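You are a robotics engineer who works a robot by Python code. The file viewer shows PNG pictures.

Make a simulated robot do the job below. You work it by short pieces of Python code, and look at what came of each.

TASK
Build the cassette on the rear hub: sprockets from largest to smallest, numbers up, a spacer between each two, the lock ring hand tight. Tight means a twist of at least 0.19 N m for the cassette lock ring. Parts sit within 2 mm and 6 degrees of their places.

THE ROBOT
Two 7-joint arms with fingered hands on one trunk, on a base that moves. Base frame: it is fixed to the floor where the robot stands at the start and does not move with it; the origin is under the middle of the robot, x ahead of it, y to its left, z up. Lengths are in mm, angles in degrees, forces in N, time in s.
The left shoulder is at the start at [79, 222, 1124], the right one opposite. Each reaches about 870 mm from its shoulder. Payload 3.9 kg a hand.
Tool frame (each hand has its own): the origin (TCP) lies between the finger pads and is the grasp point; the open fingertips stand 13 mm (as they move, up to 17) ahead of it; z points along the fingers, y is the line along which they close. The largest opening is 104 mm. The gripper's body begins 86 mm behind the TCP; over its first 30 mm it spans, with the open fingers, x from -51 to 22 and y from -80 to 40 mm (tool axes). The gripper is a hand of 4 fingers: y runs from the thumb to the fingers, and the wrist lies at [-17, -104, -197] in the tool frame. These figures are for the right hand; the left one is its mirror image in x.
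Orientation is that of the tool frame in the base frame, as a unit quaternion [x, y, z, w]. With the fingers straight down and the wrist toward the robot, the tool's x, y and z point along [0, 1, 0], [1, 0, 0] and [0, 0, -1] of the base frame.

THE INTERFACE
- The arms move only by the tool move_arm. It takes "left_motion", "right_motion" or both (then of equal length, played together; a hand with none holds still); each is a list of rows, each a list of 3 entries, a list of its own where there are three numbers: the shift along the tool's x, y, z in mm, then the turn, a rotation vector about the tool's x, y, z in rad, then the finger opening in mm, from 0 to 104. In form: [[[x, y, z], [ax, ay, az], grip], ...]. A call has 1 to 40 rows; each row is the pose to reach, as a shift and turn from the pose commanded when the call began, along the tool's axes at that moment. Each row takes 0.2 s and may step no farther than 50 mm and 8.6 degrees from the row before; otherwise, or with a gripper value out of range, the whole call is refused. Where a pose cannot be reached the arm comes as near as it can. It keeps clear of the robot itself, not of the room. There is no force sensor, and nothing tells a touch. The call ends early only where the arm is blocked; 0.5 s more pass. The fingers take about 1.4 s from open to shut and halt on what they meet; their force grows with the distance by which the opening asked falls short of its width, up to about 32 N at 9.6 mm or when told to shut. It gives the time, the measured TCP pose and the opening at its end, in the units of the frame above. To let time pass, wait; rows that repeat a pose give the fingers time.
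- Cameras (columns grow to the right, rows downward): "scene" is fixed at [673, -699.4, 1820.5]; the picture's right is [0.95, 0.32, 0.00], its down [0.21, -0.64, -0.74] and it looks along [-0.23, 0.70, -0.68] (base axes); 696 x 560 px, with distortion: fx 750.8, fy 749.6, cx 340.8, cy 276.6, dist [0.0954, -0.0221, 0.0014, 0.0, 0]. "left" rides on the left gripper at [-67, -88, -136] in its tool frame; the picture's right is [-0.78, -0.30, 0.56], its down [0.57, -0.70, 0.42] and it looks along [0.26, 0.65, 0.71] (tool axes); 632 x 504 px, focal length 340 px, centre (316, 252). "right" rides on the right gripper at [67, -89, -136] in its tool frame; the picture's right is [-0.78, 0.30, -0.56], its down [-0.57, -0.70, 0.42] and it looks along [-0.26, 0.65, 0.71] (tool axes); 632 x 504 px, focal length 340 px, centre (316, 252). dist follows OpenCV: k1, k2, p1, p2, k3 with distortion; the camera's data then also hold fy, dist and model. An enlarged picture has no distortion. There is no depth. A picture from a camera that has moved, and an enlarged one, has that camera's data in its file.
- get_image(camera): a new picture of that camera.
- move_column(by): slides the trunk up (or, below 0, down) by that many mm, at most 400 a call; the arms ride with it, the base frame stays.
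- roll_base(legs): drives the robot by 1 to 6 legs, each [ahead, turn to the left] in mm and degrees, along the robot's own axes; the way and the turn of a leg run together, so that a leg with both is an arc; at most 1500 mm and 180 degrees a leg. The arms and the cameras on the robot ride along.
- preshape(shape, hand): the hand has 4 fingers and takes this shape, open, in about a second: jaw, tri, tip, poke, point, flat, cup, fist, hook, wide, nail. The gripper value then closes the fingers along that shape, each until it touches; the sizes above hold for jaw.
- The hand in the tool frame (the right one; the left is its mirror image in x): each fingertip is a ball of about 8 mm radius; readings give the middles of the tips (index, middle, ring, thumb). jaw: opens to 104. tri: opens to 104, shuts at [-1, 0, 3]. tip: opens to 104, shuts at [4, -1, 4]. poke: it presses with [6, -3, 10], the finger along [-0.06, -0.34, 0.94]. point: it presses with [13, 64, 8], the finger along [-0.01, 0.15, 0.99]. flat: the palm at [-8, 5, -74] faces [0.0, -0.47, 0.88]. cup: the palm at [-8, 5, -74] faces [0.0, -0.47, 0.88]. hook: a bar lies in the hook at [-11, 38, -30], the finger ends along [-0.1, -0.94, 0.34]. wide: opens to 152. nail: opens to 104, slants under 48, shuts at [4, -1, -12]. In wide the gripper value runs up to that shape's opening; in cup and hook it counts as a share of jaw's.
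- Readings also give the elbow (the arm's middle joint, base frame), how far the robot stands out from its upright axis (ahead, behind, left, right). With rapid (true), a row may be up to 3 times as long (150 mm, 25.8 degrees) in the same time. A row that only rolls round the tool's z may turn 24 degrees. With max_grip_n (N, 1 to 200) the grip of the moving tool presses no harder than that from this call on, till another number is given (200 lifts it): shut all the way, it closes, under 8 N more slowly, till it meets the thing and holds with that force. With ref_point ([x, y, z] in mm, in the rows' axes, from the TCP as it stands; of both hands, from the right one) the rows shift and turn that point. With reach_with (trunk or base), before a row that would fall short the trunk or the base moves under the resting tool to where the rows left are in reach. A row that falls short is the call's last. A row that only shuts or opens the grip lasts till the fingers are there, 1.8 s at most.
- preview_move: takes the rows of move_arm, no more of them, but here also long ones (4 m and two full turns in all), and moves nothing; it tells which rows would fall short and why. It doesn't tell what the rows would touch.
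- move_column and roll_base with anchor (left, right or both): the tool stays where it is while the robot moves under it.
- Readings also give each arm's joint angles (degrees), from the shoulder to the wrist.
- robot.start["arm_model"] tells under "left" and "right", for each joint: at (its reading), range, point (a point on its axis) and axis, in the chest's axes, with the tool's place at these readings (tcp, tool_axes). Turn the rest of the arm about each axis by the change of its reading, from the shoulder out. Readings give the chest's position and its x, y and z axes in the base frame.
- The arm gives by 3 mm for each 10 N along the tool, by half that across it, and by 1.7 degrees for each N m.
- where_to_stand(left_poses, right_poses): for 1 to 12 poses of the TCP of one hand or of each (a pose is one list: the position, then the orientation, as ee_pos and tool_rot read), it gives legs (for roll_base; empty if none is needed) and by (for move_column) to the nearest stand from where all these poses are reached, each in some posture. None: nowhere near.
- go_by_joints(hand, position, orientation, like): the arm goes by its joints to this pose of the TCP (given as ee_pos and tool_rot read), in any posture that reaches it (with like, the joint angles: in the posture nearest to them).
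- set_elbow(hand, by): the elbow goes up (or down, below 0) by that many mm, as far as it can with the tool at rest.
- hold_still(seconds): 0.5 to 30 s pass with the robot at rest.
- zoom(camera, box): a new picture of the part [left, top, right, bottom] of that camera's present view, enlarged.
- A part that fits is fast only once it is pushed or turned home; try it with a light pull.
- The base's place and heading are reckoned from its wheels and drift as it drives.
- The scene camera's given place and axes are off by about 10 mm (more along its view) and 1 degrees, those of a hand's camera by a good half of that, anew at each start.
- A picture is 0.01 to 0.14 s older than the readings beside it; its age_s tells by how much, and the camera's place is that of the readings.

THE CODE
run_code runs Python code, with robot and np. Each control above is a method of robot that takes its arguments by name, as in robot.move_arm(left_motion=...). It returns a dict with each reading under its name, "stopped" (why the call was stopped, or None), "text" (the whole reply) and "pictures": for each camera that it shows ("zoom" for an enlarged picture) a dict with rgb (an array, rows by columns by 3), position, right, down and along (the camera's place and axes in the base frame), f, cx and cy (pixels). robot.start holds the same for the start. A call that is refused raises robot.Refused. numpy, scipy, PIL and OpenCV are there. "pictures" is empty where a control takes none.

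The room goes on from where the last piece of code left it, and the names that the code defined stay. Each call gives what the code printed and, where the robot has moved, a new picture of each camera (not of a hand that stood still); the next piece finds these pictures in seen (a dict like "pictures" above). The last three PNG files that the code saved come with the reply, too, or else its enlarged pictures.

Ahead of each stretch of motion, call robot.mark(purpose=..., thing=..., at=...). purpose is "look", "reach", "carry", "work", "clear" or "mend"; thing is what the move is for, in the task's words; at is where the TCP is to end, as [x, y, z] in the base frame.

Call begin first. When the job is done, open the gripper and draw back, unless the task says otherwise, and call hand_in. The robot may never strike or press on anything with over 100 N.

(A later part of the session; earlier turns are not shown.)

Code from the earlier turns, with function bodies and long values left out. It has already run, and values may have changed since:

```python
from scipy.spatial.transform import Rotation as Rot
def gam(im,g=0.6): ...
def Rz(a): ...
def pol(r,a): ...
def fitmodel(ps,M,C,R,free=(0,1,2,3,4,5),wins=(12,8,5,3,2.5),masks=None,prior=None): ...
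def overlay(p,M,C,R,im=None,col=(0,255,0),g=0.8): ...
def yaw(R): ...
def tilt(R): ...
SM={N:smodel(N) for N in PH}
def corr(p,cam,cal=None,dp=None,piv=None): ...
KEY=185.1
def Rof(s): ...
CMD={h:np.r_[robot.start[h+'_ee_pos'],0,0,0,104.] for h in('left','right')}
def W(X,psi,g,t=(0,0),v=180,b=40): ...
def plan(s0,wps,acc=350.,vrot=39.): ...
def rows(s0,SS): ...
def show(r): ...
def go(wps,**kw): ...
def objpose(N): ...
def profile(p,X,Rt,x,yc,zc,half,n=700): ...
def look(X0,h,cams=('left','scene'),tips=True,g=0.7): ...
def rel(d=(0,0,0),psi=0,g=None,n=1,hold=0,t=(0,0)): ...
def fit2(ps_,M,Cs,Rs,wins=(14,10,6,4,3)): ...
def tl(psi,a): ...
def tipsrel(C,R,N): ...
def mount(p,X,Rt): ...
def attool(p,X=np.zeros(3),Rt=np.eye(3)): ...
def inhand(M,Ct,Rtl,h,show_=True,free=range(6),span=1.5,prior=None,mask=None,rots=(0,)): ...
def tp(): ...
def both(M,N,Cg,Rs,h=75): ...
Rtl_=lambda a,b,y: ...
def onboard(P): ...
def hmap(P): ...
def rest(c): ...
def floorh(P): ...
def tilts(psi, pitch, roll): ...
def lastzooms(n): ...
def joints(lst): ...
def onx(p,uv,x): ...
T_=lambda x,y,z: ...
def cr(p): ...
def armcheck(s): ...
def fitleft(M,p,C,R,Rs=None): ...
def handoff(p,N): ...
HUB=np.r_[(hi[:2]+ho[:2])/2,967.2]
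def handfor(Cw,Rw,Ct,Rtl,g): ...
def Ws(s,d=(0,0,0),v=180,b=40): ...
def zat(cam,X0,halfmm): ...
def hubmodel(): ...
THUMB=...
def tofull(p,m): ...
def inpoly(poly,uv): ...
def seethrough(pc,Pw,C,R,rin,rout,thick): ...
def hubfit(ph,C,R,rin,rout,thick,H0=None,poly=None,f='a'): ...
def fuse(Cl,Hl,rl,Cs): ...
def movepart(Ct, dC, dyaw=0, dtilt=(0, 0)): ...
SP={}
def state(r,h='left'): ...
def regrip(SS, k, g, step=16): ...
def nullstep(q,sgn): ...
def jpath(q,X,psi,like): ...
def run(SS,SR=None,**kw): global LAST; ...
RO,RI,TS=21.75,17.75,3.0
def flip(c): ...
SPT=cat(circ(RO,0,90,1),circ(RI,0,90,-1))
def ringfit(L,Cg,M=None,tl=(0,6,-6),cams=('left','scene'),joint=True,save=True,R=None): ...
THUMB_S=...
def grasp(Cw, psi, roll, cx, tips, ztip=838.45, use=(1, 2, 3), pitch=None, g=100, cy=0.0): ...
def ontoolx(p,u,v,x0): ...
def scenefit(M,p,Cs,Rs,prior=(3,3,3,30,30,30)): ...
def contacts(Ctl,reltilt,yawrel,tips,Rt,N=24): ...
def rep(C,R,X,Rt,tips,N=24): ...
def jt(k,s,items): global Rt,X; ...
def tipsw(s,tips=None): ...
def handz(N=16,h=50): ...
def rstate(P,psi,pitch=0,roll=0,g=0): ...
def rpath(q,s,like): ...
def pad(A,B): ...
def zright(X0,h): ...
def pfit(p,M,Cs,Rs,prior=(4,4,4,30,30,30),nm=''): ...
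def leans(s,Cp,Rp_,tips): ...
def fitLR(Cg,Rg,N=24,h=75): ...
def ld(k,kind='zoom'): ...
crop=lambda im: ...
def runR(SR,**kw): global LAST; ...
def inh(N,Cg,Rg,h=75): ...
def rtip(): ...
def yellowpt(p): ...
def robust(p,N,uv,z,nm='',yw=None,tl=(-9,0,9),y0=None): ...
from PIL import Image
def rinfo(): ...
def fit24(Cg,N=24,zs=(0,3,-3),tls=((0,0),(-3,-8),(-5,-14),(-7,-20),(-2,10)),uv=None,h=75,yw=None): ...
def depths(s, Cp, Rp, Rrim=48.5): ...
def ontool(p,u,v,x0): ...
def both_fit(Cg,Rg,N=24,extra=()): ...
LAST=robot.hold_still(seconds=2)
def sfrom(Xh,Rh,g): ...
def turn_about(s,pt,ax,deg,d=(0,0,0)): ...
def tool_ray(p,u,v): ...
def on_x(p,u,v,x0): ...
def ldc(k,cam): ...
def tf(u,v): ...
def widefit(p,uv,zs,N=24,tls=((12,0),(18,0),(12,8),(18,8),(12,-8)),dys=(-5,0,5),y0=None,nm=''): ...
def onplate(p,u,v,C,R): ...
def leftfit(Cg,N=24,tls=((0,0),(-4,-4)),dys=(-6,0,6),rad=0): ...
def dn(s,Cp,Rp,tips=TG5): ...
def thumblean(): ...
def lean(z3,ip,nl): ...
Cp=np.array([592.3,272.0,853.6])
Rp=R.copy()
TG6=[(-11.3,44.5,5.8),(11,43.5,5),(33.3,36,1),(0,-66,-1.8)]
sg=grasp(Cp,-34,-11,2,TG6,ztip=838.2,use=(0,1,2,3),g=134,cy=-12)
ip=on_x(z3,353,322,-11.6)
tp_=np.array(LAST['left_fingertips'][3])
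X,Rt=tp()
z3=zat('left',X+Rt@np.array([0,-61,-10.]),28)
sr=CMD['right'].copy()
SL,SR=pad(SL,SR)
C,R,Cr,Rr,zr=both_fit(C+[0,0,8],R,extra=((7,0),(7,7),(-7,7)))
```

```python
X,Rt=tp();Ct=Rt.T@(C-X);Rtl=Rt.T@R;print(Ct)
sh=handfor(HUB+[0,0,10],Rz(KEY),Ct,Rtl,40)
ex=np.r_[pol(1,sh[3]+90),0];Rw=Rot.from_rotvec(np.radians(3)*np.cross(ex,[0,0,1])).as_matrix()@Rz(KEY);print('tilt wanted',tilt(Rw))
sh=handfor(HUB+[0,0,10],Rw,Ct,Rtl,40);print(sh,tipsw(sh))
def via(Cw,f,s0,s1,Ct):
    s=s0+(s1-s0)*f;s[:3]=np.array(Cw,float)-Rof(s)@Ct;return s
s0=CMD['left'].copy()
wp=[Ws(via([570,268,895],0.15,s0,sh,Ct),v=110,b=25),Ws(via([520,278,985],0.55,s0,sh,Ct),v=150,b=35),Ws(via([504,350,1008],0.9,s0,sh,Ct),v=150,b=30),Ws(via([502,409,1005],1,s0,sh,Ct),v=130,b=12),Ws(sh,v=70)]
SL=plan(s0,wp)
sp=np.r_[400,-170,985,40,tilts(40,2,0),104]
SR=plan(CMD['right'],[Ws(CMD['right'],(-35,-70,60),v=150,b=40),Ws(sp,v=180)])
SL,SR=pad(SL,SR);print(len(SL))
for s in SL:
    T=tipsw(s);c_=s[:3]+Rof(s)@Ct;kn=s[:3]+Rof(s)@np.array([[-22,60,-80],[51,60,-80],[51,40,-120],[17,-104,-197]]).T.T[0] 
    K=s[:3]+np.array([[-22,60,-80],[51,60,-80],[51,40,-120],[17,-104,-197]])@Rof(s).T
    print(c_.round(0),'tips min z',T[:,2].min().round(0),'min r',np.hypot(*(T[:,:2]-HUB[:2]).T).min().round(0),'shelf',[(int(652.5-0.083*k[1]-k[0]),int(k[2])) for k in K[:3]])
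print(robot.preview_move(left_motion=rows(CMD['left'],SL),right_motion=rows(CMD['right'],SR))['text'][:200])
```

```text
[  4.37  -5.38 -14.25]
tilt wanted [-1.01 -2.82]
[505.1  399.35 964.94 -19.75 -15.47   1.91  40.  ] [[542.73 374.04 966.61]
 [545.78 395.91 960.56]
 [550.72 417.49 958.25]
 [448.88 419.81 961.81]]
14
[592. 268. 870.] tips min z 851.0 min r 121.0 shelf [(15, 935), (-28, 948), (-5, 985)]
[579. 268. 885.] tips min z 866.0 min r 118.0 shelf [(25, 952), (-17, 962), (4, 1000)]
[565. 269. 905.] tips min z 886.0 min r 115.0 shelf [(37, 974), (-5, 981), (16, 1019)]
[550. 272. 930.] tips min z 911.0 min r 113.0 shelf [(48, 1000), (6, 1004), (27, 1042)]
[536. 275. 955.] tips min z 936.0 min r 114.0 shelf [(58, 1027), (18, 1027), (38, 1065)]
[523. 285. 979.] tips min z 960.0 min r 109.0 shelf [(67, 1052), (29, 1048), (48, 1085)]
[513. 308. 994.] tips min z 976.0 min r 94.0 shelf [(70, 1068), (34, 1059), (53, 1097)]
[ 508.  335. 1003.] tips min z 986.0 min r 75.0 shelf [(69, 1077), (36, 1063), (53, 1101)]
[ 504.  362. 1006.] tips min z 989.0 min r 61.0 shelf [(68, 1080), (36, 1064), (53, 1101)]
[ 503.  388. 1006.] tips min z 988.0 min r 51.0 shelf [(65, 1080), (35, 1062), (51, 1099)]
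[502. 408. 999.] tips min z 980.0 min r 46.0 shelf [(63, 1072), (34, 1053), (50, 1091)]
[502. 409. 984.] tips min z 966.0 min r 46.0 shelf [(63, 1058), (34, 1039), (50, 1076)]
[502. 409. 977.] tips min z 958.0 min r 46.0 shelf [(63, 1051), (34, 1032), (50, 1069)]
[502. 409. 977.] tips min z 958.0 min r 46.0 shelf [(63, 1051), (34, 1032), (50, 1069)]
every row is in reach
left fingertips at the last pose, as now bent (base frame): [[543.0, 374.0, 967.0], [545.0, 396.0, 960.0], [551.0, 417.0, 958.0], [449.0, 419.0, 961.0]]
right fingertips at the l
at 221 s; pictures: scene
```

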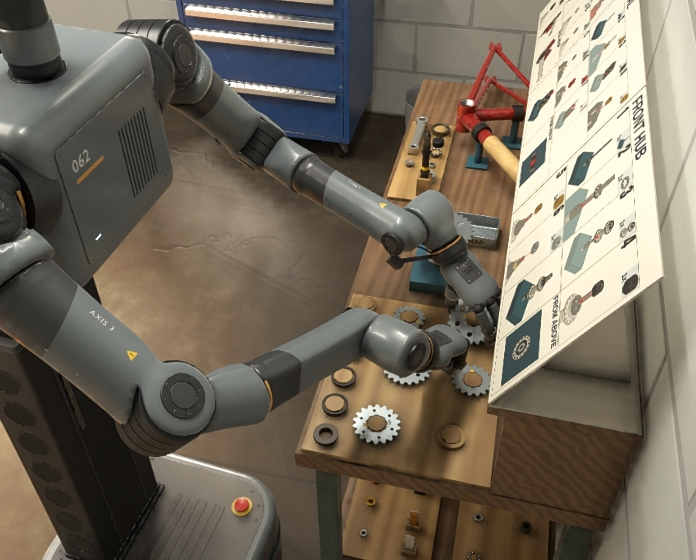

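```python
wp=[Ws(via([558,268,890],0.15,s0,sh,Ct),v=110,b=25),Ws(via([510,278,982],0.55,s0,sh,Ct),v=150,b=35),Ws(via([502,350,1008],0.9,s0,sh,Ct),v=150,b=30),Ws(via([502,409,1005],1,s0,sh,Ct),v=130,b=12),Ws(sh,v=70)]
SL=plan(s0,wp);SL,SR=pad(SL,plan(CMD['right'],[Ws(CMD['right'],(-35,-70,60),v=150,b=40),Ws(sp,v=180)]))
robot.mark(purpose='carry',thing='24T sprocket',at=sh[:3].tolist())
run(SL,SR)
def athub(N,Cg,Rg,h=70,poly=None):
    L=look(np.array(Cg,float),h,('left','scene'),tips=False);X,Rt=tp()
    pl=corr(attool(L['left'],X,Rt),'left');ps=corr(L['scene'],'scene')
    Cl,Rl=pfit(pl,SM[N],[Cg,np.array(Cg)-[0,0,2],np.array(Cg)+[0,0,2]],[Rg],nm='left')
    Cs,Rs=pfit(ps,SM[N],[Cl,Cl+[0,1.5,0]],[Rl],nm='scene')
    Image.fromarray(overlay(ps,SM[N],Cs,Rs,g=0.7)).save('b.png')
    print('  in tool',Rt.T@(Cl-X),'rel tilt',np.degrees((Rt.T@Rl[:,2])[:2]),'depth/r',[(round(float(-q[2]),1),round(float(np.hypot(*q[:2])),1)) for q in [Rl.T@(X+Rt@t-Cl) for t in LAST['left_fingertips']]])
    return L,Cl,Rl,Cs,Rs
L,Cl,Rl,Cs,Rs=athub(24,HUB+[0,0,10],Rw)
```

```text
t 224.6 stopped None | state [504.7  399.8  964.6  -19.89 -15.29   1.77  90.2 ] err [-0.4   0.45 -0.34 -0.14  0.18 -0.13 50.2 ] chest 1313.8
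  tips [[-10.8, 43.9, 3.9], [11.6, 39.2, 3.8], [33.4, 36.6, 0.1], [0.6, -59.9, -0.6]] q [-6.6, 50.4, 8.2, 105.0, 75.9, -63.6, -14.0] elbow [68.7, 448.4, 1132.3]
left [502.17 409.13 976.95] 184.87 [-1.26 -2.76] 119 125 0.23
scene [501.41 409.53 977.72] 184.83 [-1.41 -2.74] 157 163 0.22
  in tool [  4.77  -5.27 -14.07] rel tilt [-17.7    3.22] depth/r [(9.5, 53.8), (16.6, 45.5), (19.9, 48.7), (14.6, 54.5)]
at 225 s; pictures: scene, right, left, a.png, b.png
```

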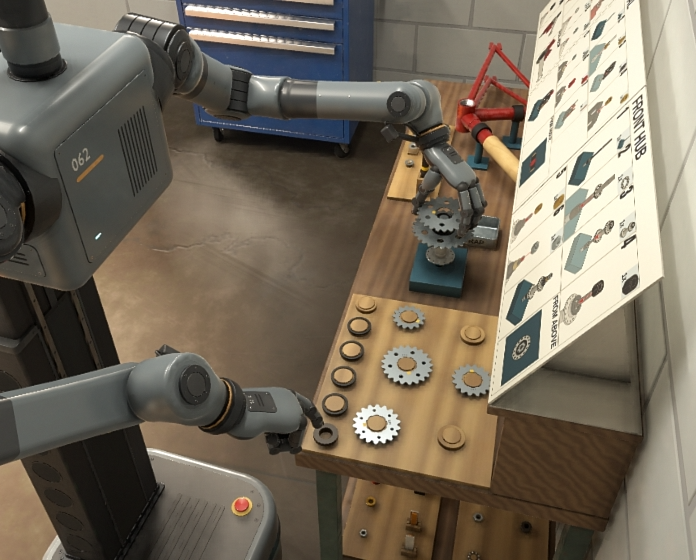

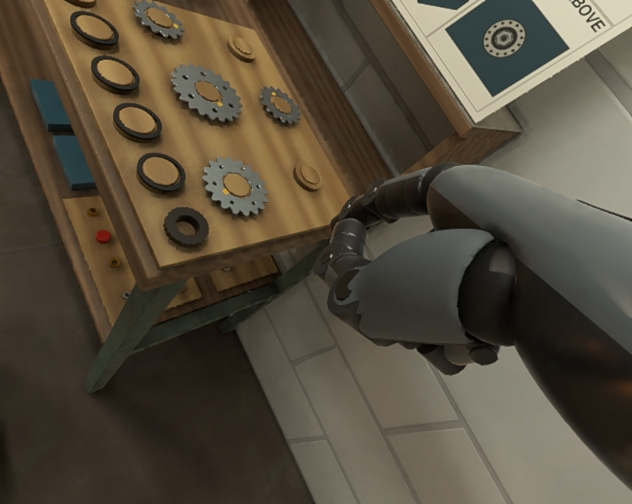

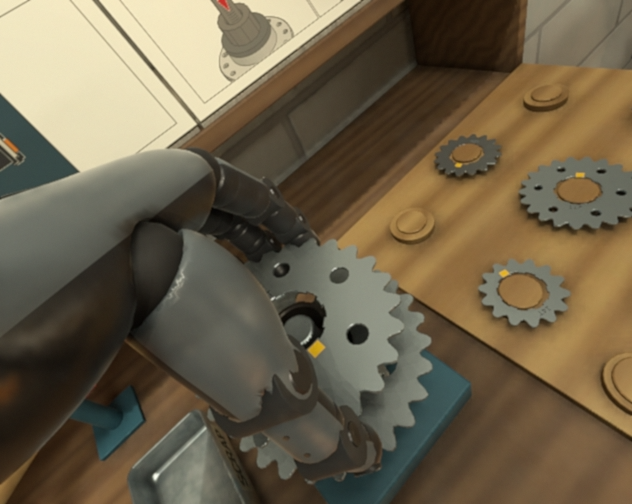

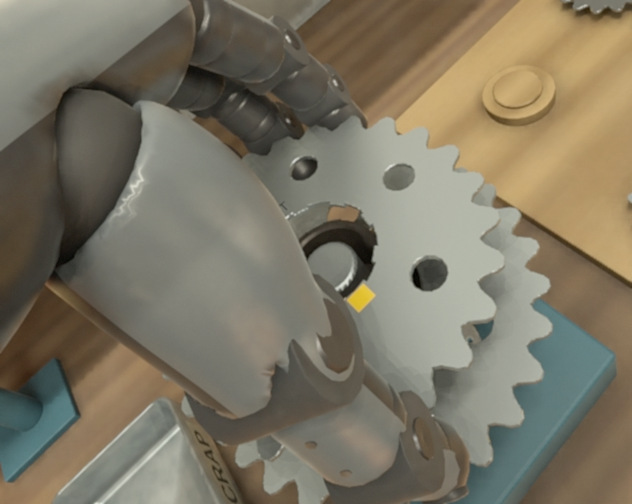

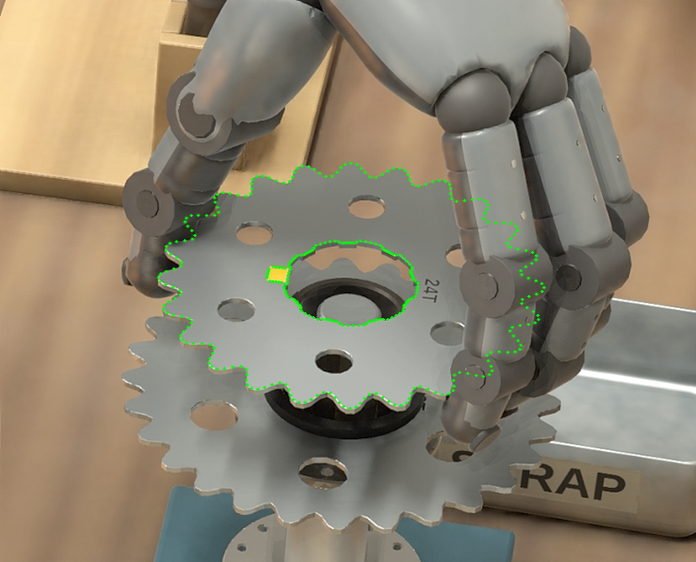

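```python
ph=zat('left',HUB+[0,0,3],30)
Hl,rl=hubfit(ph,Cl,Rl,16.6,52,2.0)
D=fuse(Cl,Hl,rl,Cs);print('D',D)
X,Rt=tp();pl=corr(attool(L['left'],X,Rt),'left')
# 28T as a second reference in the left picture
m=SM[28][2]==0;M28=(SM[28][0][m],SM[28][1][m],SM[28][2][m])
mask=lambda P0,mm: seethrough(pl,np.r_[Hl[:2],942.3]+P0@Rz(KEY).T,Cl,Rl,0,53,2.0)&~inpoly(THUMB,tofull(pl,mm))
c28,r28,i=fitmodel([pl],M28,np.r_[Hl[:2],942.3],Rz(KEY),free=(0,1,5),wins=(8,5,3),masks=[mask]);print('28T left',c28,yaw(r28),i['inl'],i['n'])
ps=corr(L['scene'],'scene');mask=lambda P0,mm: seethrough(ps,np.r_[HUB[:2],942.3]+P0@Rz(KEY).T,Cs,Rs,0,53,2.0)
c28s,r28s,i=fitmodel([ps],M28,np.r_[HUB[:2],942.3],Rz(KEY),free=(0,1,5),wins=(8,5,3),masks=[mask]);print('28T scene',c28s,yaw(r28s),i['inl'],i['n'])
```

```text
hub seen [501.94 409.12 967.2 ] 45 47 0.15
offset: left only [0.23 0.   9.75] fused [-0.57 -0.03 10.89] [-0.44  0.06 10.98]
D [-0.51  0.02 10.93]
28T left [502.16 409.17 942.3 ] 185.59848538011173 23 23
28T scene [501.75 408.73 942.3 ] 185.3295343913738 45 46
at 225 s; pictures: a.png
```

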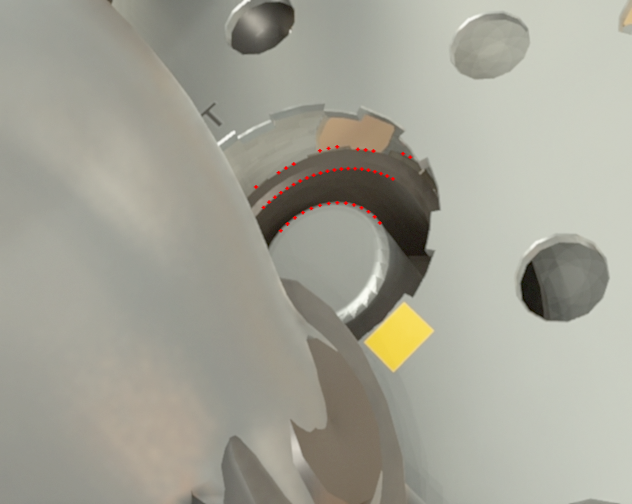

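```python
Ct=Rt.T@(Cl-X)
s1=movepart(Ct,[0.45,0,-4],dyaw=0.3);s2=s1.copy();s2[2]-=8.3
robot.mark(purpose='carry',thing='24T sprocket',at=s2[:3].tolist())
go([Ws(s1,v=16,b=1),Ws(s2,v=14)])
L,Cl,Rl,Cs,Rs=athub(24,HUB+[0,0,-1.5],Rl)
zs=zat('scene',HUB,32);Image.fromarray(gam(zs['rgb'],0.6)).save('c.png')
```

```text
t 226.0 stopped None | state [506.2  400.8  953.9  -19.22 -15.32   1.52  90.3 ] err [ 0.62  1.44  1.27  0.23  0.15 -0.38 50.3 ] chest 1313.9
  tips [[-10.8, 43.9, 3.9], [10.8, 40.1, 3.8], [33.4, 36.6, 0.1], [0.7, -60.1, 0.6]] q [-6.5, 49.6, 7.2, 104.0, 75.0, -62.4, -14.5] elbow [70.5, 446.2, 1129.9]
left [502.53 409.51 964.71] 185.09 [-1.37 -2.57] 117 123 0.21
scene [501.8  410.09 966.33] 184.8 [-1.4  -2.58] 150 159 0.18
  in tool [  5.12  -5.39 -14.25] rel tilt [-17.55   3.08] depth/r [(9.7, 54.0), (16.4, 46.4), (20.0, 48.7), (15.7, 54.6)]
at 226 s; pictures: scene, left, a.png, b.png, c.png
```

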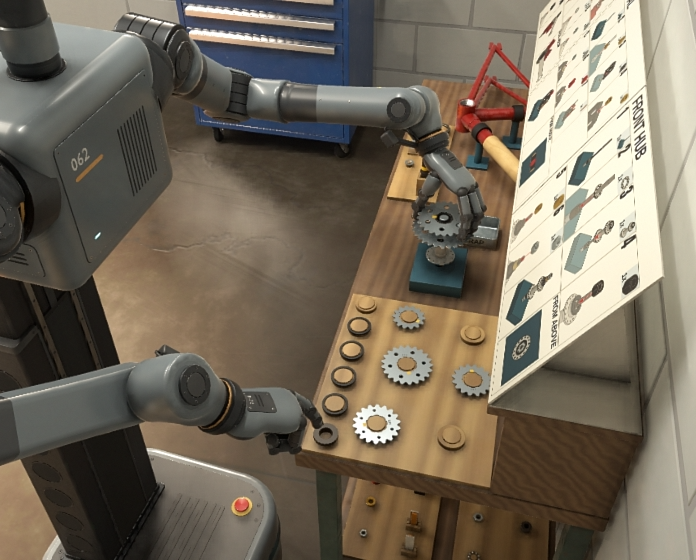

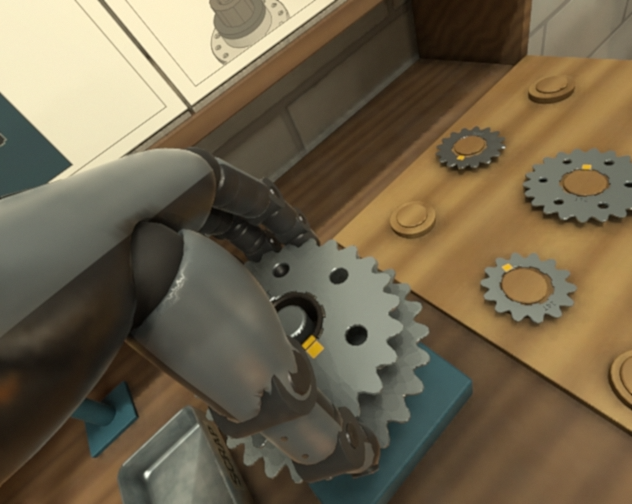

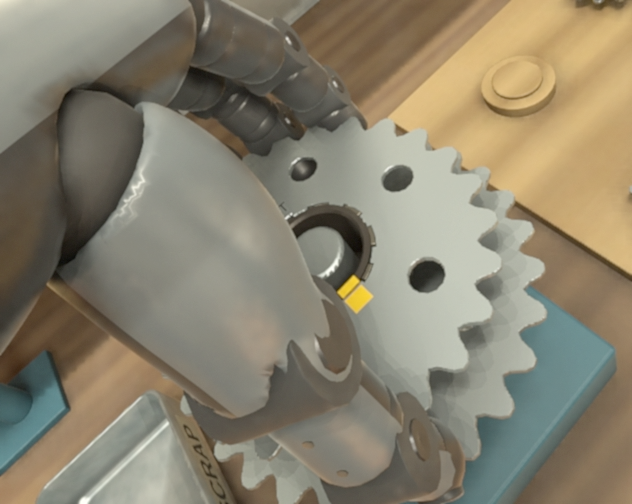

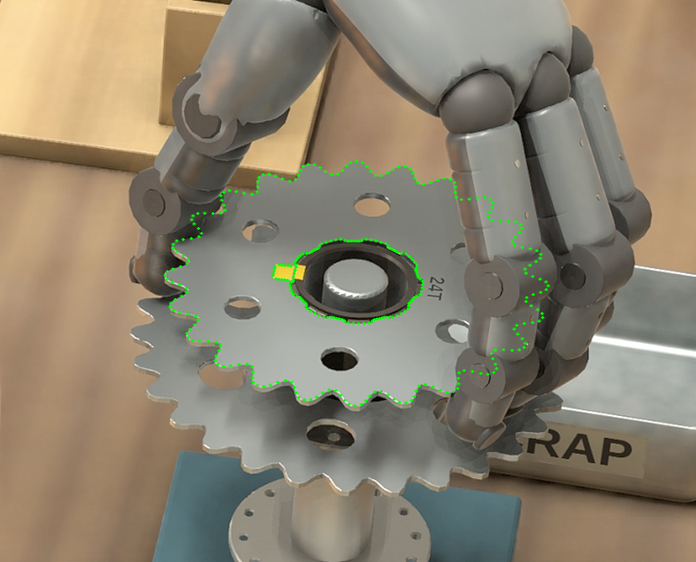

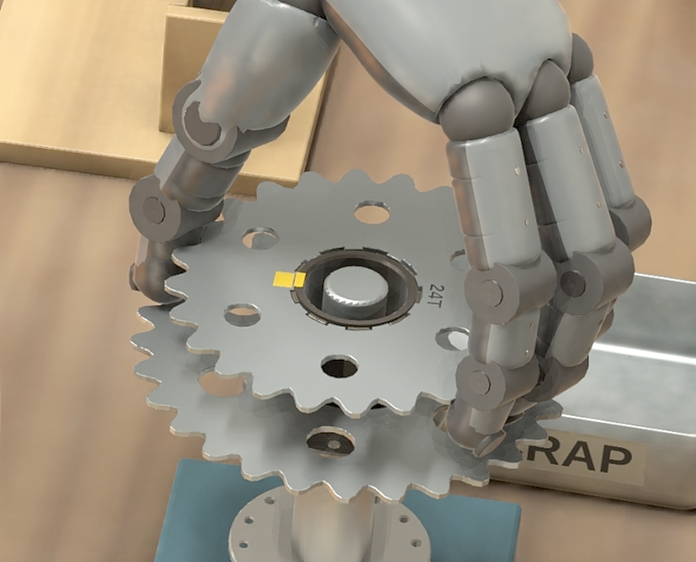

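```python
robot.mark(purpose='clear',thing='24T sprocket',at=(CMD['left'][:3]-[0,0,1]).tolist())
run(rel(d=(0,0,-1.2),n=1,hold=1),max_grip_n=3)
run(rel(d=(0,0,1.5),g=122,n=1,hold=0))
L=look(np.r_[HUB[:2],952],70,('left','scene'),tips=False)
ps=corr(L['scene'],'scene')
Cs,Rs=pfit(ps,SM[24],[np.r_[HUB[:2],z] for z in(947.5,951,955,959,963)],[Rz(KEY),Rtl_(6,0,KEY),Rtl_(-6,0,KEY)],nm='scene')
```

```text
t 226.8 stopped None | state [507.3  397.6  953.5  -19.38 -15.22   1.61  93.3 ] err [ 1.72 -1.76  2.07  0.07  0.25 -0.3  53.3 ] chest 1313.9
  tips [[-10.8, 44.1, 3.1], [10.8, 40.1, 3.8], [32.2, 35.7, 0.2], [-0.6, -63.9, -2.4]] q [-6.4, 49.6, 7.1, 103.8, 75.0, -62.3, -14.6] elbow [70.7, 445.3, 1129.2]
t 227.7 stopped None | state [505.1  399.8  953.1  -19.38 -15.26   1.86  96.7 ] err [ -0.48   0.44   0.17   0.07   0.21  -0.04 -25.3 ] chest 1313.9
  tips [[-10.5, 46.4, 4.5], [10.9, 43.3, 4.6], [33.4, 38.3, -0.6], [0.0, -66.8, -2.8]] q [-6.5, 49.6, 7.1, 103.7, 75.1, -62.5, -14.6] elbow [70.7, 445.3, 1129.2]
scene [502.77 404.17 951.74] 184.35 [-0.48 -0.46] 139 165 0.25
at 228 s; pictures: scene, left, a.png, b.png
```

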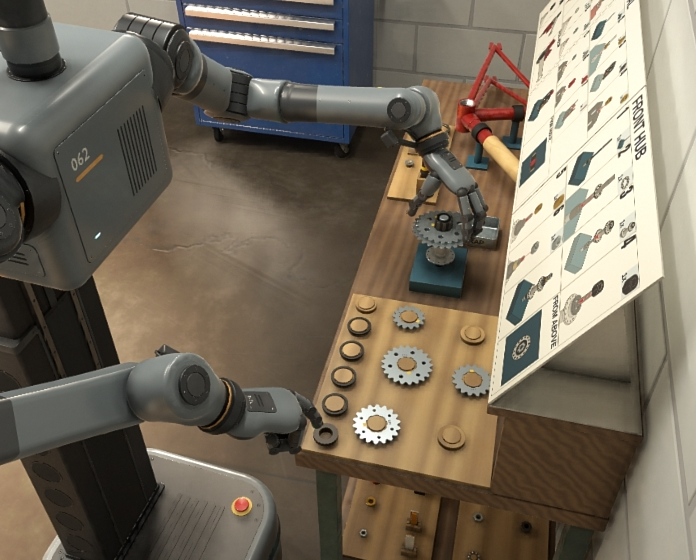

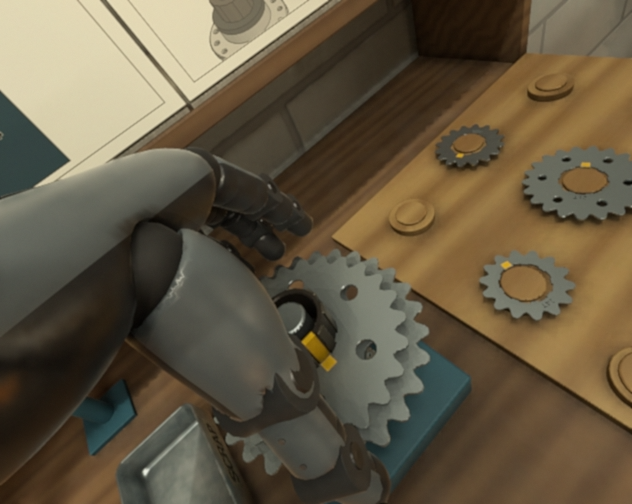

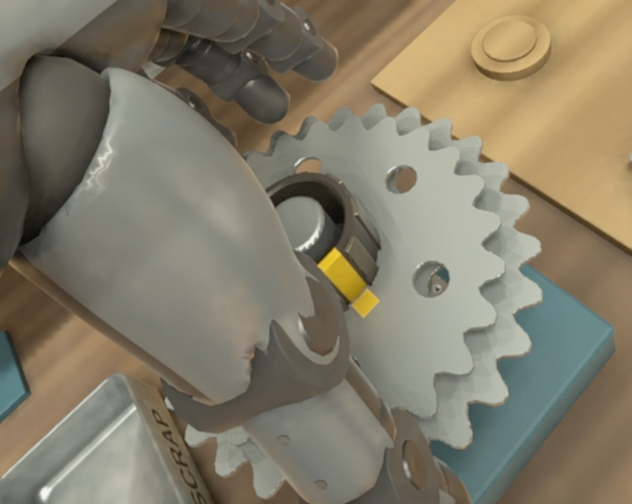

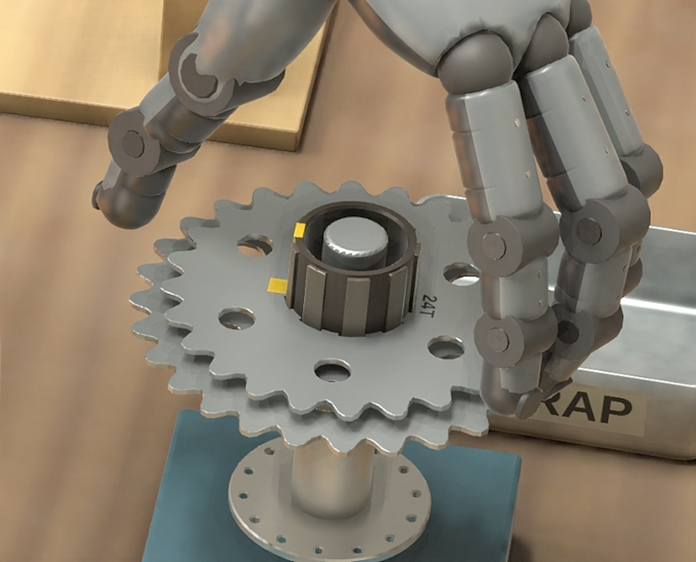

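```python
def seatcheck(N,z,h=60):
    ps=corr(zat('scene',np.r_[HUB[:2],z],h),'scene')
    c,r_,i=fitmodel([ps],SM[N],np.r_[HUB[:2],z],Rz(KEY),free=(2,3,4,5),wins=(12,8,5,3))
    print(N,'seat',c,'yaw',round(yaw(r_),1),'tilt',tilt(r_),i['inl'],i['n'],i['med']);Image.fromarray(overlay(ps,SM[N],c,r_,g=0.7)).save('b.png');return c,r_
seatcheck(24,947.5)
print(SP,SPT if 'SPT' in globals() else None,RO,RI,TS)
```

```text
[ -7.78,  15.95,   0.  ],
       [ -8.87,  15.37,   0.  ],
       [ -9.93,  14.72,   0.  ],
       [-10.93,  13.99,   0.  ],
       [-11.88,  13.19,   0.  ],
       [-12.77,  12.33,   0.  ],
       [-13.6 ,  11.41,   0.  ],
       [-14.36,  10.43,   0.  ],
       [-15.05,   9.41,   0.  ],
       [-15.67,   8.33,   0.  ],
       [-16.22,   7.22,   0.  ],
       [-16.68,   6.07,   0.  ],
       [-17.06,   4.89,   0.  ],
       [-17.36,   3.69,   0.  ],
       [-17.58,   2.47,   0.  ],
       [-17.71,   1.24,   0.  ],
       [-17.75,   0.  ,   0.  ],
       [-17.71,  -1.24,   0.  ],
       [-17.58,  -2.47,   0.  ],
       [-17.36,  -3.69,   0.  ],
       [-17.06,  -4.89,   0.  ],
       [-16.68,  -6.07,   0.  ],
       [-16.22,  -7.22,   0.  ],
       [-15.67,  -8.33,   0.  ],
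       [-15.05,  -9.41,   0.  ],
       [-14.36, -10.43,   0.  ],
       [-13.6 , -11.41,   0.  ],
       [-12.77, -12.33,   0.  ],
       [-11.88, -13.19,   0.  ],
       [-10.93, -13.99,   0.  ],
       [ -9.93, -14.72,   0.  ],
       [ -8.88, -15.37,   0.  ],
       [ -7.78, -15.95,   0.  ],
       [ -6.65, -16.46,   0.  ],
       [ -5.49, -16.88,   0.  ],
       [ -4.29, -17.22,   0.  ],
       [ -3.08, -17.48,   0.  ],
       [ -1.86, -17.65,   0.  ],
       [ -0.62, -17.74,   0.  ],
       [  0.62, -17.74,   0.  ],
       [  1.86, -17.65,   0.  ],
       [  3.08, -17.48,   0.  ],
       [  4.29, -17.22,   0.  ],
       [  5.49, -16.88,   0.  ],
       [  6.65, -16.46,   0.  ],
       [  7.78, -15.95,   0.  ],
       [  8.88, -15.37,   0.  ],
       [  9.93, -14.72,   0.  ],
       [ 10.93, -13.99,   0.  ],
       [ 11.88, -13.19,   0.  ],
       [ 12.77, -12.33,   0.  ],
       [ 13.6 , -11.41,   0.  ],
       [ 14.36, -10.43,   0.  ],
       [ 15.05,  -9.41,   0.  ],
       [ 15.67,  -8.33,   0.  ],
       [ 16.22,  -7.22,   0.  ],
       [ 16.68,  -6.07,   0.  ],
       [ 17.06,  -4.89,   0.  ],
       [ 17.36,  -3.69,   0.  ],
       [ 17.58,  -2.47,   0.  ],
       [ 17.71,  -1.24,   0.  ]]), array([[ 1.  ,  0.  ,  0.  ],
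       [ 1.  ,  0.07,  0.  ],
       [ 0.99,  0.14,  0.  ],
       [ 0.98,  0.21,  0.  ],
       [ 0.96,  0.28,  0.  ],
       [ 0.94,  0.34,  0.  ],
       [ 0.91,  0.41,  0.  ],
       [ 0.88,  0.47,  0.  ],
       [ 0.85,  0.53,  0.  ],
       [ 0.81,  0.59,  0.  ],
       [ 0.77,  0.64,  0.  ],
       [ 0.72,  0.69,  0.  ],
       [ 0.67,  0.74,  0.  ],
       [ 0.62,  0.79,  0.  ],
       [ 0.56,  0.83,  0.  ],
       [ 0.5 ,  0.87,  0.  ],
       [ 0.44,  0.9 ,  0.  ],
       [ 0.37,  0.93,  0.  ],
       [ 0.31,  0.95,  0.  ],
       [ 0.24,  0.97,  0.  ],
       [ 0.17,  0.98,  0.  ],
       [ 0.1 ,  0.99,  0.  ],
       [ 0.03,  1.  ,  0.  ],
       [-0.03,  1.  ,  0.  ],
       [-0.1 ,  0.99,  0.  ],
       [-0.17,  0.98,  0.  ],
       [-0.24,  0.97,  0.  ],
       [-0.31,  0.95,  0.  ],
       [-0.37,  0.93,  0.  ],
       [-0.44,  0.9 ,  0.  ],
       [-0.5 ,  0.87,  0.  ],
       [-0.56,  0.83,  0.  ],
       [-0.62,  0.79,  0.  ],
       [-0.67,  0.74,  0.  ],
       [-0.72,  0.69,  0.  ],
       [-0.77,  0.64,  0.  ],
       [-0.81,  0.59,  0.  ],
       [-0.85,  0.53,  0.  ],
       [-0.88,  0.47,  0.  ],
       [-0.91,  0.41,  0.  ],
       [-0.94,  0.34,  0.  ],
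       [-0.96,  0.28,  0.  ],
       [-0.98,  0.21,  0.  ],
       [-0.99,  0.14,  0.  ],
       [-1.  ,  0.07,  0.  ],
       [-1.  ,  0.  ,  0.  ],
       [-1.  , -0.07,  0.  ],
       [-0.99, -0.14,  0.  ],
       [-0.98, -0.21,  0.  ],
       [-0.96, -0.28,  0.  ],
       [-0.94, -0.34,  0.  ],
       [-0.91, -0.41,  0.  ],
       [-0.88, -0.47,  0.  ],
       [-0.85, -0.53,  0.  ],
       [-0.81, -0.59,  0.  ],
       [-0.77, -0.64,  0.  ],
       [-0.72, -0.69,  0.  ],
       [-0.67, -0.74,  0.  ],
       [-0.62, -0.79,  0.  ],
       [-0.56, -0.83,  0.  ],
       [-0.5 , -0.87,  0.  ],
       [-0.44, -0.9 ,  0.  ],
       [-0.37, -0.93,  0.  ],
       [-0.31, -0.95,  0.  ],
       [-0.24, -0.97,  0.  ],
       [-0.17, -0.98,  0.  ],
       [-0.1 , -0.99,  0.  ],
       [-0.03, -1.  ,  0.  ],
       [ 0.03, -1.  ,  0.  ],
       [ 0.1 , -0.99,  0.  ],
       [ 0.17, -0.98,  0.  ],
       [ 0.24, -0.97,  0.  ],
       [ 0.31, -0.95,  0.  ],
       [ 0.37, -0.93,  0.  ],
       [ 0.44, -0.9 ,  0.  ],
       [ 0.5 , -0.87,  0.  ],
       [ 0.56, -0.83,  0.  ],
       [ 0.62, -0.79,  0.  ],
       [ 0.67, -0.74,  0.  ],
       [ 0.72, -0.69,  0.  ],
       [ 0.77, -0.64,  0.  ],
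       [ 0.81, -0.59,  0.  ],
       [ 0.85, -0.53,  0.  ],
       [ 0.88, -0.47,  0.  ],
       [ 0.91, -0.41,  0.  ],
       [ 0.94, -0.34,  0.  ],
       [ 0.96, -0.28,  0.  ],
       [ 0.98, -0.21,  0.  ],
       [ 0.99, -0.14,  0.  ],
       [ 1.  , -0.07,  0.  ],
       [-1.  , -0.  , -0.  ],
       [-1.  , -0.07, -0.  ],
       [-0.99, -0.14, -0.  ],
       [-0.98, -0.21, -0.  ],
       [-0.96, -0.28, -0.  ],
       [-0.94, -0.34, -0.  ],
       [-0.91, -0.41, -0.  ],
       [-0.88, -0.47, -0.  ],
       [-0.85, -0.53, -0.  ],
       [-0.81, -0.59, -0.  ],
       [-0.77, -0.64, -0.  ],
       [-0.72, -0.69, -0.  ],
       [-0.67, -0.74, -0.  ],
       [-0.62, -0.79, -0.  ],
       [-0.56, -0.83, -0.  ],
       [-0.5 , -0.87, -0.  ],
       [-0.44, -0.9 , -0.  ],
       [-0.37, -0.93, -0.  ],
       [-0.31, -0.95, -0.  ],
       [-0.24, -0.97, -0.  ],
       [-0.17, -0.98, -0.  ],
       [-0.1 , -0.99, -0.  ],
       [-0.03, -1.  , -0.  ],
       [ 0.03, -1.  , -0.  ],
       [ 0.1 , -0.99, -0.  ],
       [ 0.17, -0.98, -0.  ],
       [ 0.24, -0.97, -0.  ],
       [ 0.31, -0.95, -0.  ],
       [ 0.37, -0.93, -0.  ],
       [ 0.44, -0.9 , -0.  ],
       [ 0.5 , -0.87, -0.  ],
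       [ 0.56, -0.83, -0.  ],
       [ 0.62, -0.79, -0.  ],
       [ 0.67, -0.74, -0.  ],
       [ 0.72, -0.69, -0.  ],
       [ 0.77, -0.64, -0.  ],
       [ 0.81, -0.59, -0.  ],
       [ 0.85, -0.53, -0.  ],
       [ 0.88, -0.47, -0.  ],
       [ 0.91, -0.41, -0.  ],
       [ 0.94, -0.34, -0.  ],
       [ 0.96, -0.28, -0.  ],
       [ 0.98, -0.21, -0.  ],
       [ 0.99, -0.14, -0.  ],
       [ 1.  , -0.07, -0.  ],
       [ 1.  , -0.  , -0.  ],
       [ 1.  ,  0.07, -0.  ],
       [ 0.99,  0.14, -0.  ],
       [ 0.98,  0.21, -0.  ],
       [ 0.96,  0.28, -0.  ],
       [ 0.94,  0.34, -0.  ],
       [ 0.91,  0.41, -0.  ],
       [ 0.88,  0.47, -0.  ],
       [ 0.85,  0.53, -0.  ],
       [ 0.81,  0.59, -0.  ],
       [ 0.77,  0.64, -0.  ],
       [ 0.72,  0.69, -0.  ],
       [ 0.67,  0.74, -0.  ],
       [ 0.62,  0.79, -0.  ],
       [ 0.56,  0.83, -0.  ],
       [ 0.5 ,  0.87, -0.  ],
       [ 0.44,  0.9 , -0.  ],
       [ 0.37,  0.93, -0.  ],
       [ 0.31,  0.95, -0.  ],
       [ 0.24,  0.97, -0.  ],
       [ 0.17,  0.98, -0.  ],
       [ 0.1 ,  0.99, -0.  ],
       [ 0.03,  1.  , -0.  ],
       [-0.03,  1.  , -0.  ],
       [-0.1 ,  0.99, -0.  ],
       [-0.17,  0.98, -0.  ],
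       [-0.24,  0.97, -0.  ],
       [-0.31,  0.95, -0.  ],
       [-0.37,  0.93, -0.  ],
       [-0.44,  0.9 , -0.  ],
       [-0.5 ,  0.87, -0.  ],
       [-0.56,  0.83, -0.  ],
       [-0.62,  0.79, -0.  ],
       [-0.67,  0.74, -0.  ],
       [-0.72,  0.69, -0.  ],
       [-0.77,  0.64, -0.  ],
       [-0.81,  0.59, -0.  ],
       [-0.85,  0.53, -0.  ],
       [-0.88,  0.47, -0.  ],
       [-0.91,  0.41, -0.  ],
       [-0.94,  0.34, -0.  ],
       [-0.96,  0.28, -0.  ],
       [-0.98,  0.21, -0.  ],
       [-0.99,  0.14, -0.  ],
       [-1.  ,  0.07, -0.  ]]), array([0, 0, 0, 0, 0, 0, 0, 0, 0, 0, 0, 0, 0, 0, 0, 0, 0, 0, 0, 0, 0, 0, 0, 0, 0, 0, 0, 0, 0, 0, 0, 0, 0, 0, 0, 0, 0, 0, 0, 0, 0, 0, 0, 0, 0, 0, 0, 0, 0, 0, 0,
       0, 0, 0, 0, 0, 0, 0, 0, 0, 0, 0, 0, 0, 0, 0, 0, 0, 0, 0, 0, 0, 0, 0, 0, 0, 0, 0, 0, 0, 0, 0, 0, 0, 0, 0, 0, 0, 0, 0, 0, 0, 0, 0, 0, 0, 0, 0, 0, 0, 0, 0,
       0, 0, 0, 0, 0, 0, 0, 0, 0, 0, 0, 0, 0, 0, 0, 0, 0, 0, 0, 0, 0, 0, 0, 0, 0, 0, 0, 0, 0, 0, 0, 0, 0, 0, 0, 0, 0, 0, 0, 0, 0, 0, 0, 0, 0, 0, 0, 0, 0, 0, 0,
       0, 0, 0, 0, 0, 0, 0, 0, 0, 0, 0, 0, 0, 0, 0, 0, 0, 0, 0, 0, 0, 0, 0, 0, 0, 0, 0])] 21.75 17.75 3.0
at 228 s; pictures: b.png
```

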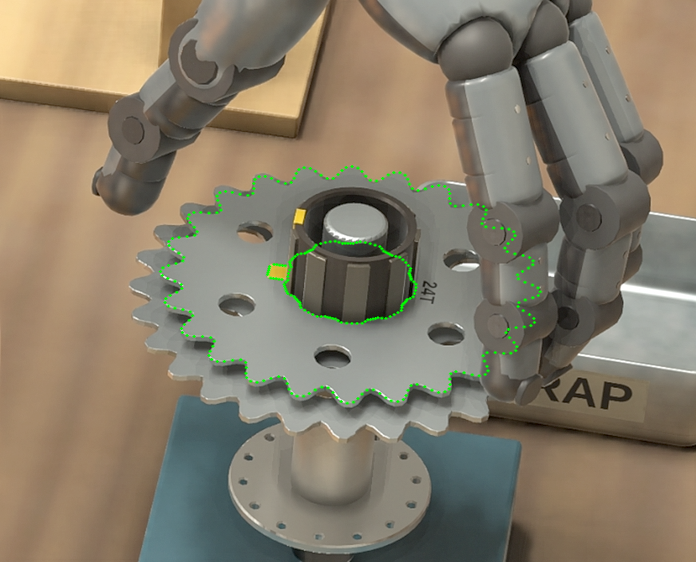

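```python
seatcheck(24,947.5);print([np.round(s,1) for s in SP])
k=4;S=np.array(SP[k],float)
sg=np.r_[S[0],S[1]-0.9,843.4,0,0,0,56]
s0=CMD['left'].copy()
wp=[Ws(s0,(0,0,34),v=110,b=14),W([450,345,995],-8,90,t=(-5,0.6),v=190,b=40),W([sg[0],sg[1]+8,905],0,56,v=190,b=30),Ws(sg,(0,0,18),v=120,b=6),Ws(sg,v=50)]
SL=plan(s0,wp);k0=2;SL[:k0,6]=122;SL=regrip(SL,k0,56)
for s in SL: print(s.round(0),end='; ')
robot.mark(purpose='reach',thing='spacer',at=sg[:3].tolist())
run(np.r_[SL,SL[-1:]])
L=look(np.r_[S[:2],842.1],40,('left','scene'));out=ringfit(L,np.r_[S[:2],842.1],tl=(0,))
```

```text
24 seat [501.95 408.88 947.99] yaw 184.3 tilt [-0.4  -0.63] 130 158 0.32
[np.int64(1), np.int64(2), np.int64(3), np.int64(4), np.int64(5)]
[506. 399. 960. -19. -15.   2. 122.]; [505. 399. 979. -19. -15.   2. 122.]; [488. 382. 990. -16. -12.   1. 109.]; [465. 358. 992. -11.  -8.   1.  96.]; [445. 330. 983.  -7.  -5.   1.  82.]; [432. 302. 964.  -5.  -3.   0.  69.]; [421. 274. 945.  -4.  -2.   0.  56.]; [410. 246. 925.  -2.  -1.   0.  56.]; [401. 222. 903.  -0.  -0.   0.  56.]; [399. 213. 880.   0.   0.   0.  56.]; [399. 210. 860.   0.   0.   0.  56.]; [399. 210. 850.   0.   0.   0.  56.]; [399. 210. 843.   0.   0.   0.  56.]; t 231.3 stopped None | state [398.4  209.3  843.6   -0.16   0.16  -0.    56.4 ] err [-0.12 -0.36  0.2  -0.16  0.16 -0.    0.4 ] chest 1313.9
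  tips [[-9.6, 35.7, 3.3], [10.8, 35.0, 4.7], [33.3, 36.3, -0.2], [-0.2, -37.8, 3.1]] q [-23.8, 29.1, -28.9, 121.4, -9.1, -55.3, 38.6] elbow [-29.1, 348.2, 1068.9]
left [398.67 210.4  842.56] tilt [ 0.44 -1.02] 109 133 0.42 in tool [0.73 0.15 0.84]
scene [394.98 222.45 831.48] tilt [-1.11  3.53] 133 177 0.62 in tool [12.74 -3.58 11.95]
left+scene [398.61 210.44 842.69] tilt [ 0.12 -0.46] 260 318 0.45 in tool [0.77 0.09 0.71]
  depth/r [(-2.5, 37.1), (-4.0, 36.3), (0.8, 48.7), (-2.5, 37.9)]
at 231 s; pictures: scene, left, a.png, b.png
```

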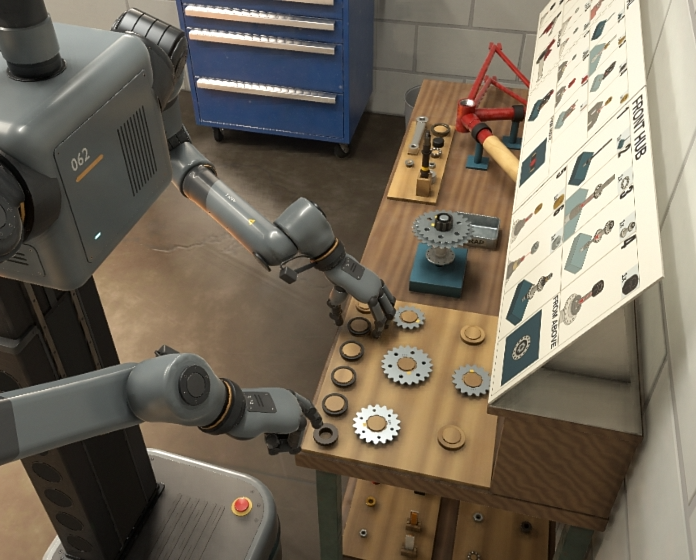

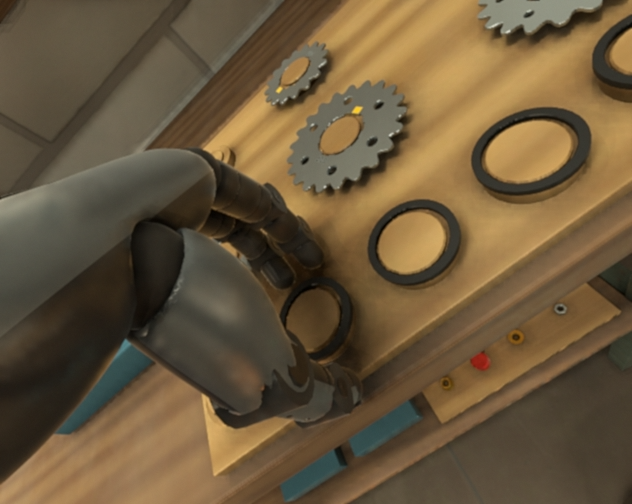

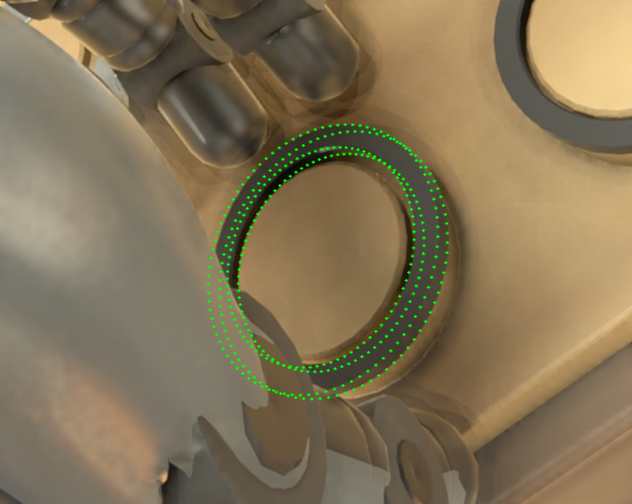

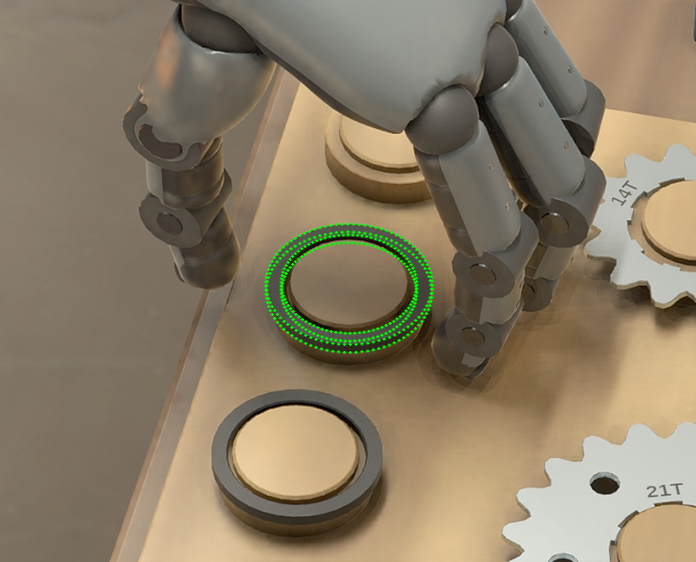

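```python
run(rel(g=31,n=1),max_grip_n=5)
robot.mark(purpose='carry',thing='spacer',at=(CMD['left'][:3]+[0,0,12]).tolist())
go([Ws(CMD['left'],(0,0,12),v=40)])
Cg=CMD['left'][:3]+Rof(CMD['left'])@np.array([0.4,-1.4,0.8])
L=look(Cg,40,('left','scene'));out=ringfit(L,Cg)
```

```text
t 232.8 stopped None | state [398.4  209.4  843.7   -0.16   0.16  -0.    38.5 ] err [-0.12 -0.26  0.3  -0.16  0.16 -0.    7.5 ] chest 1313.9
  tips [[-9.8, 27.8, 3.9], [11.9, 27.7, 4.3], [30.2, 23.2, 0.1], [-0.3, -28.0, 2.0]] q [-23.8, 29.1, -28.9, 121.4, -9.1, -55.3, 38.6] elbow [-29.1, 348.2, 1068.9]
t 233.6 stopped None | state [398.9  209.9  856.3   -0.16   0.     0.    38.7 ] err [ 0.38  0.24  0.9  -0.16  0.    0.    7.7 ] chest 1313.9
  tips [[-9.8, 27.8, 3.9], [11.9, 27.7, 4.3], [31.5, 22.0, -0.6], [-0.3, -28.0, 2.0]] q [-24.0, 29.7, -28.5, 123.7, -8.3, -57.1, 38.1] elbow [-30.2, 349.9, 1073.2]
left [400.09 210.83 852.83] tilt [ 0.03 -0.83] 100 115 0.31 in tool [1.18 1.57 2.57]
scene [397.36 215.21 850.66] tilt [ 0.96 -0.89] 172 179 0.13 in tool [ 5.54 -1.18  4.74]
left+scene [398.77 210.56 855.59] tilt [ 1.1  -0.43] 201 248 0.28 in tool [ 0.9   0.24 -0.19]
  depth/r [(-3.5, 29.6), (-4.0, 29.6), (0.6, 37.5), (-2.7, 28.2)]
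at 234 s; pictures: scene, left, a.png, b.png
```

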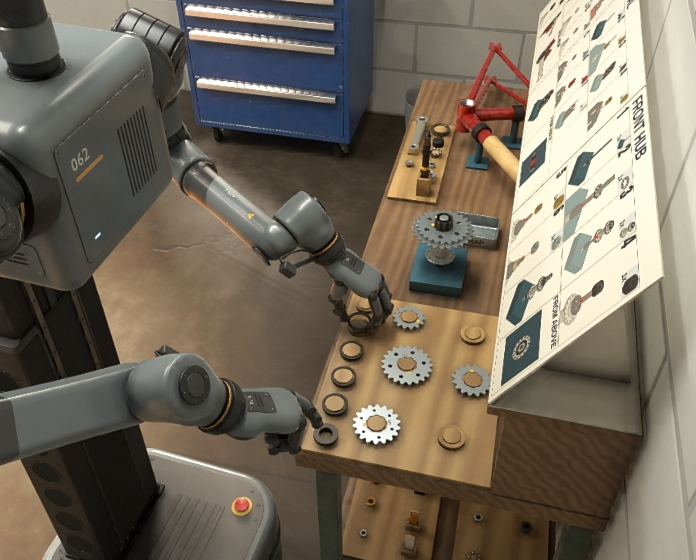

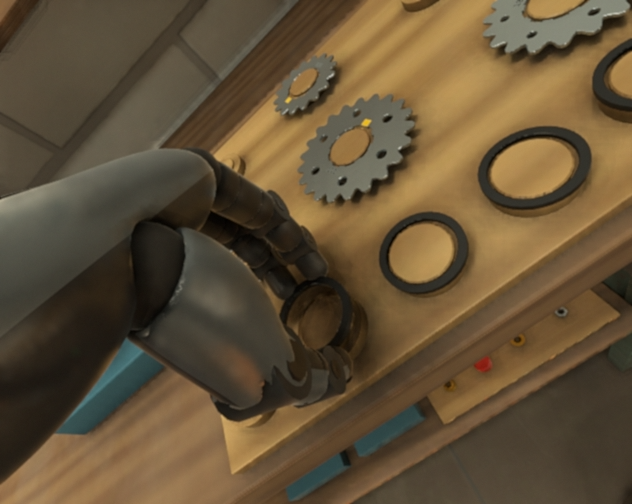

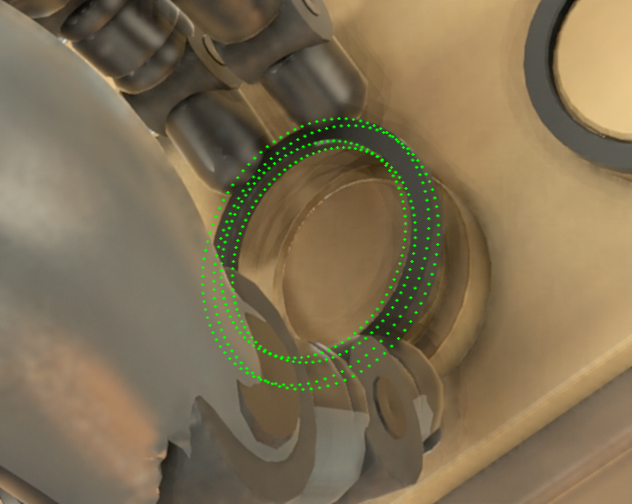

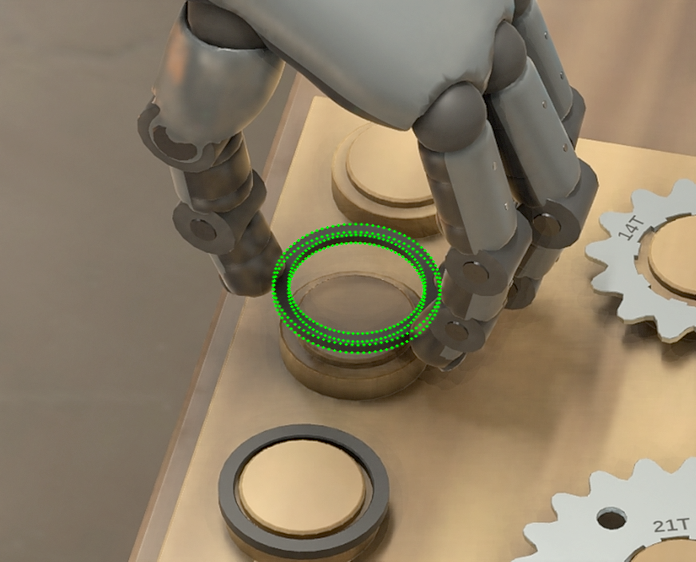

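```python
def spacer_to_hub(Ct,Rtl,pre=(0,-0.7,0)):
    sh=handfor(HUB+[0,0,7.5]+np.array(pre),np.eye(3),Ct,Rtl,31);s0=CMD['left']
    mid=np.r_[s0[0]+8,max(s0[1]+50,255),935]
    wp=[Ws(s0,(0,6,30),v=130,b=20),W(mid,0,31,v=190,b=40),W([450,345,998],0,31,v=190,b=35),Ws(sh,(0,0,20),v=150,b=10),Ws(sh,v=50)]
    robot.mark(purpose='carry',thing='spacer',at=sh[:3].tolist());go(wp)
    return spacer_measure(Ct)
def spacer_measure(Ct):
    Cg=CMD['left'][:3]+Rof(CMD['left'])@Ct
    L=look(Cg,32,('left','scene'),tips=False);out=ringfit(L,Cg)
    Cl,Rl=out['left'];Cs,Rs=out['scene']
    Hl,rl=hubfit(L['left'],Cl,Rl,RI,RO,TS,poly=THUMB_S,f='c')
    D=fuse(Cl,Hl,rl,Cs);print('D',D);return D,out,L
Ct=np.array([0.9,0.2,0.3]);X,Rt=tp();Rtl=Rt.T@Rtl_(0.8,-0.7,0)
D,out,L=spacer_to_hub(Ct,Rtl)
```

```text
t 236.4 stopped None | state [502.   407.   976.1   -0.16  -0.41  -0.73  36.2 ] err [ 0.25 -0.28  1.09 -0.    0.29  0.07  5.2 ] chest 1311.5
  tips [[-9.8, 27.8, 3.9], [12.3, 26.9, 4.4], [31.5, 22.0, -0.6], [-0.2, -27.7, 3.3]] q [-11.1, 48.0, 2.6, 118.2, 38.6, -63.8, 17.4] elbow [48.8, 436.9, 1120.9]
left [502.55 408.36 972.85] tilt [-1.91  0.07] 102 114 0.36 in tool [1.1  0.77 2.16]
scene [501.2  411.03 971.91] tilt [-1.62 -0.27] 146 156 0.12 in tool [ 3.77 -0.59  3.07]
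left+scene [501.65 407.93 974.24] tilt [-1.31 -0.02] 234 267 0.33 in tool [ 0.65 -0.11  0.76]
  depth/r [(-3.3, 29.8), (-4.0, 29.4), (0.9, 38.0), (-2.3, 27.6)]
hub seen [501.83 408.5  967.2 ] 72 79 0.24
offset: left only [ 0.72 -0.14  5.65] fused [-0.21 -0.81  7.11] [-0.28 -0.87  7.04]
D [-0.25 -0.84  7.07]
at 236 s; pictures: scene, left, a.png, b.png, c.png
```

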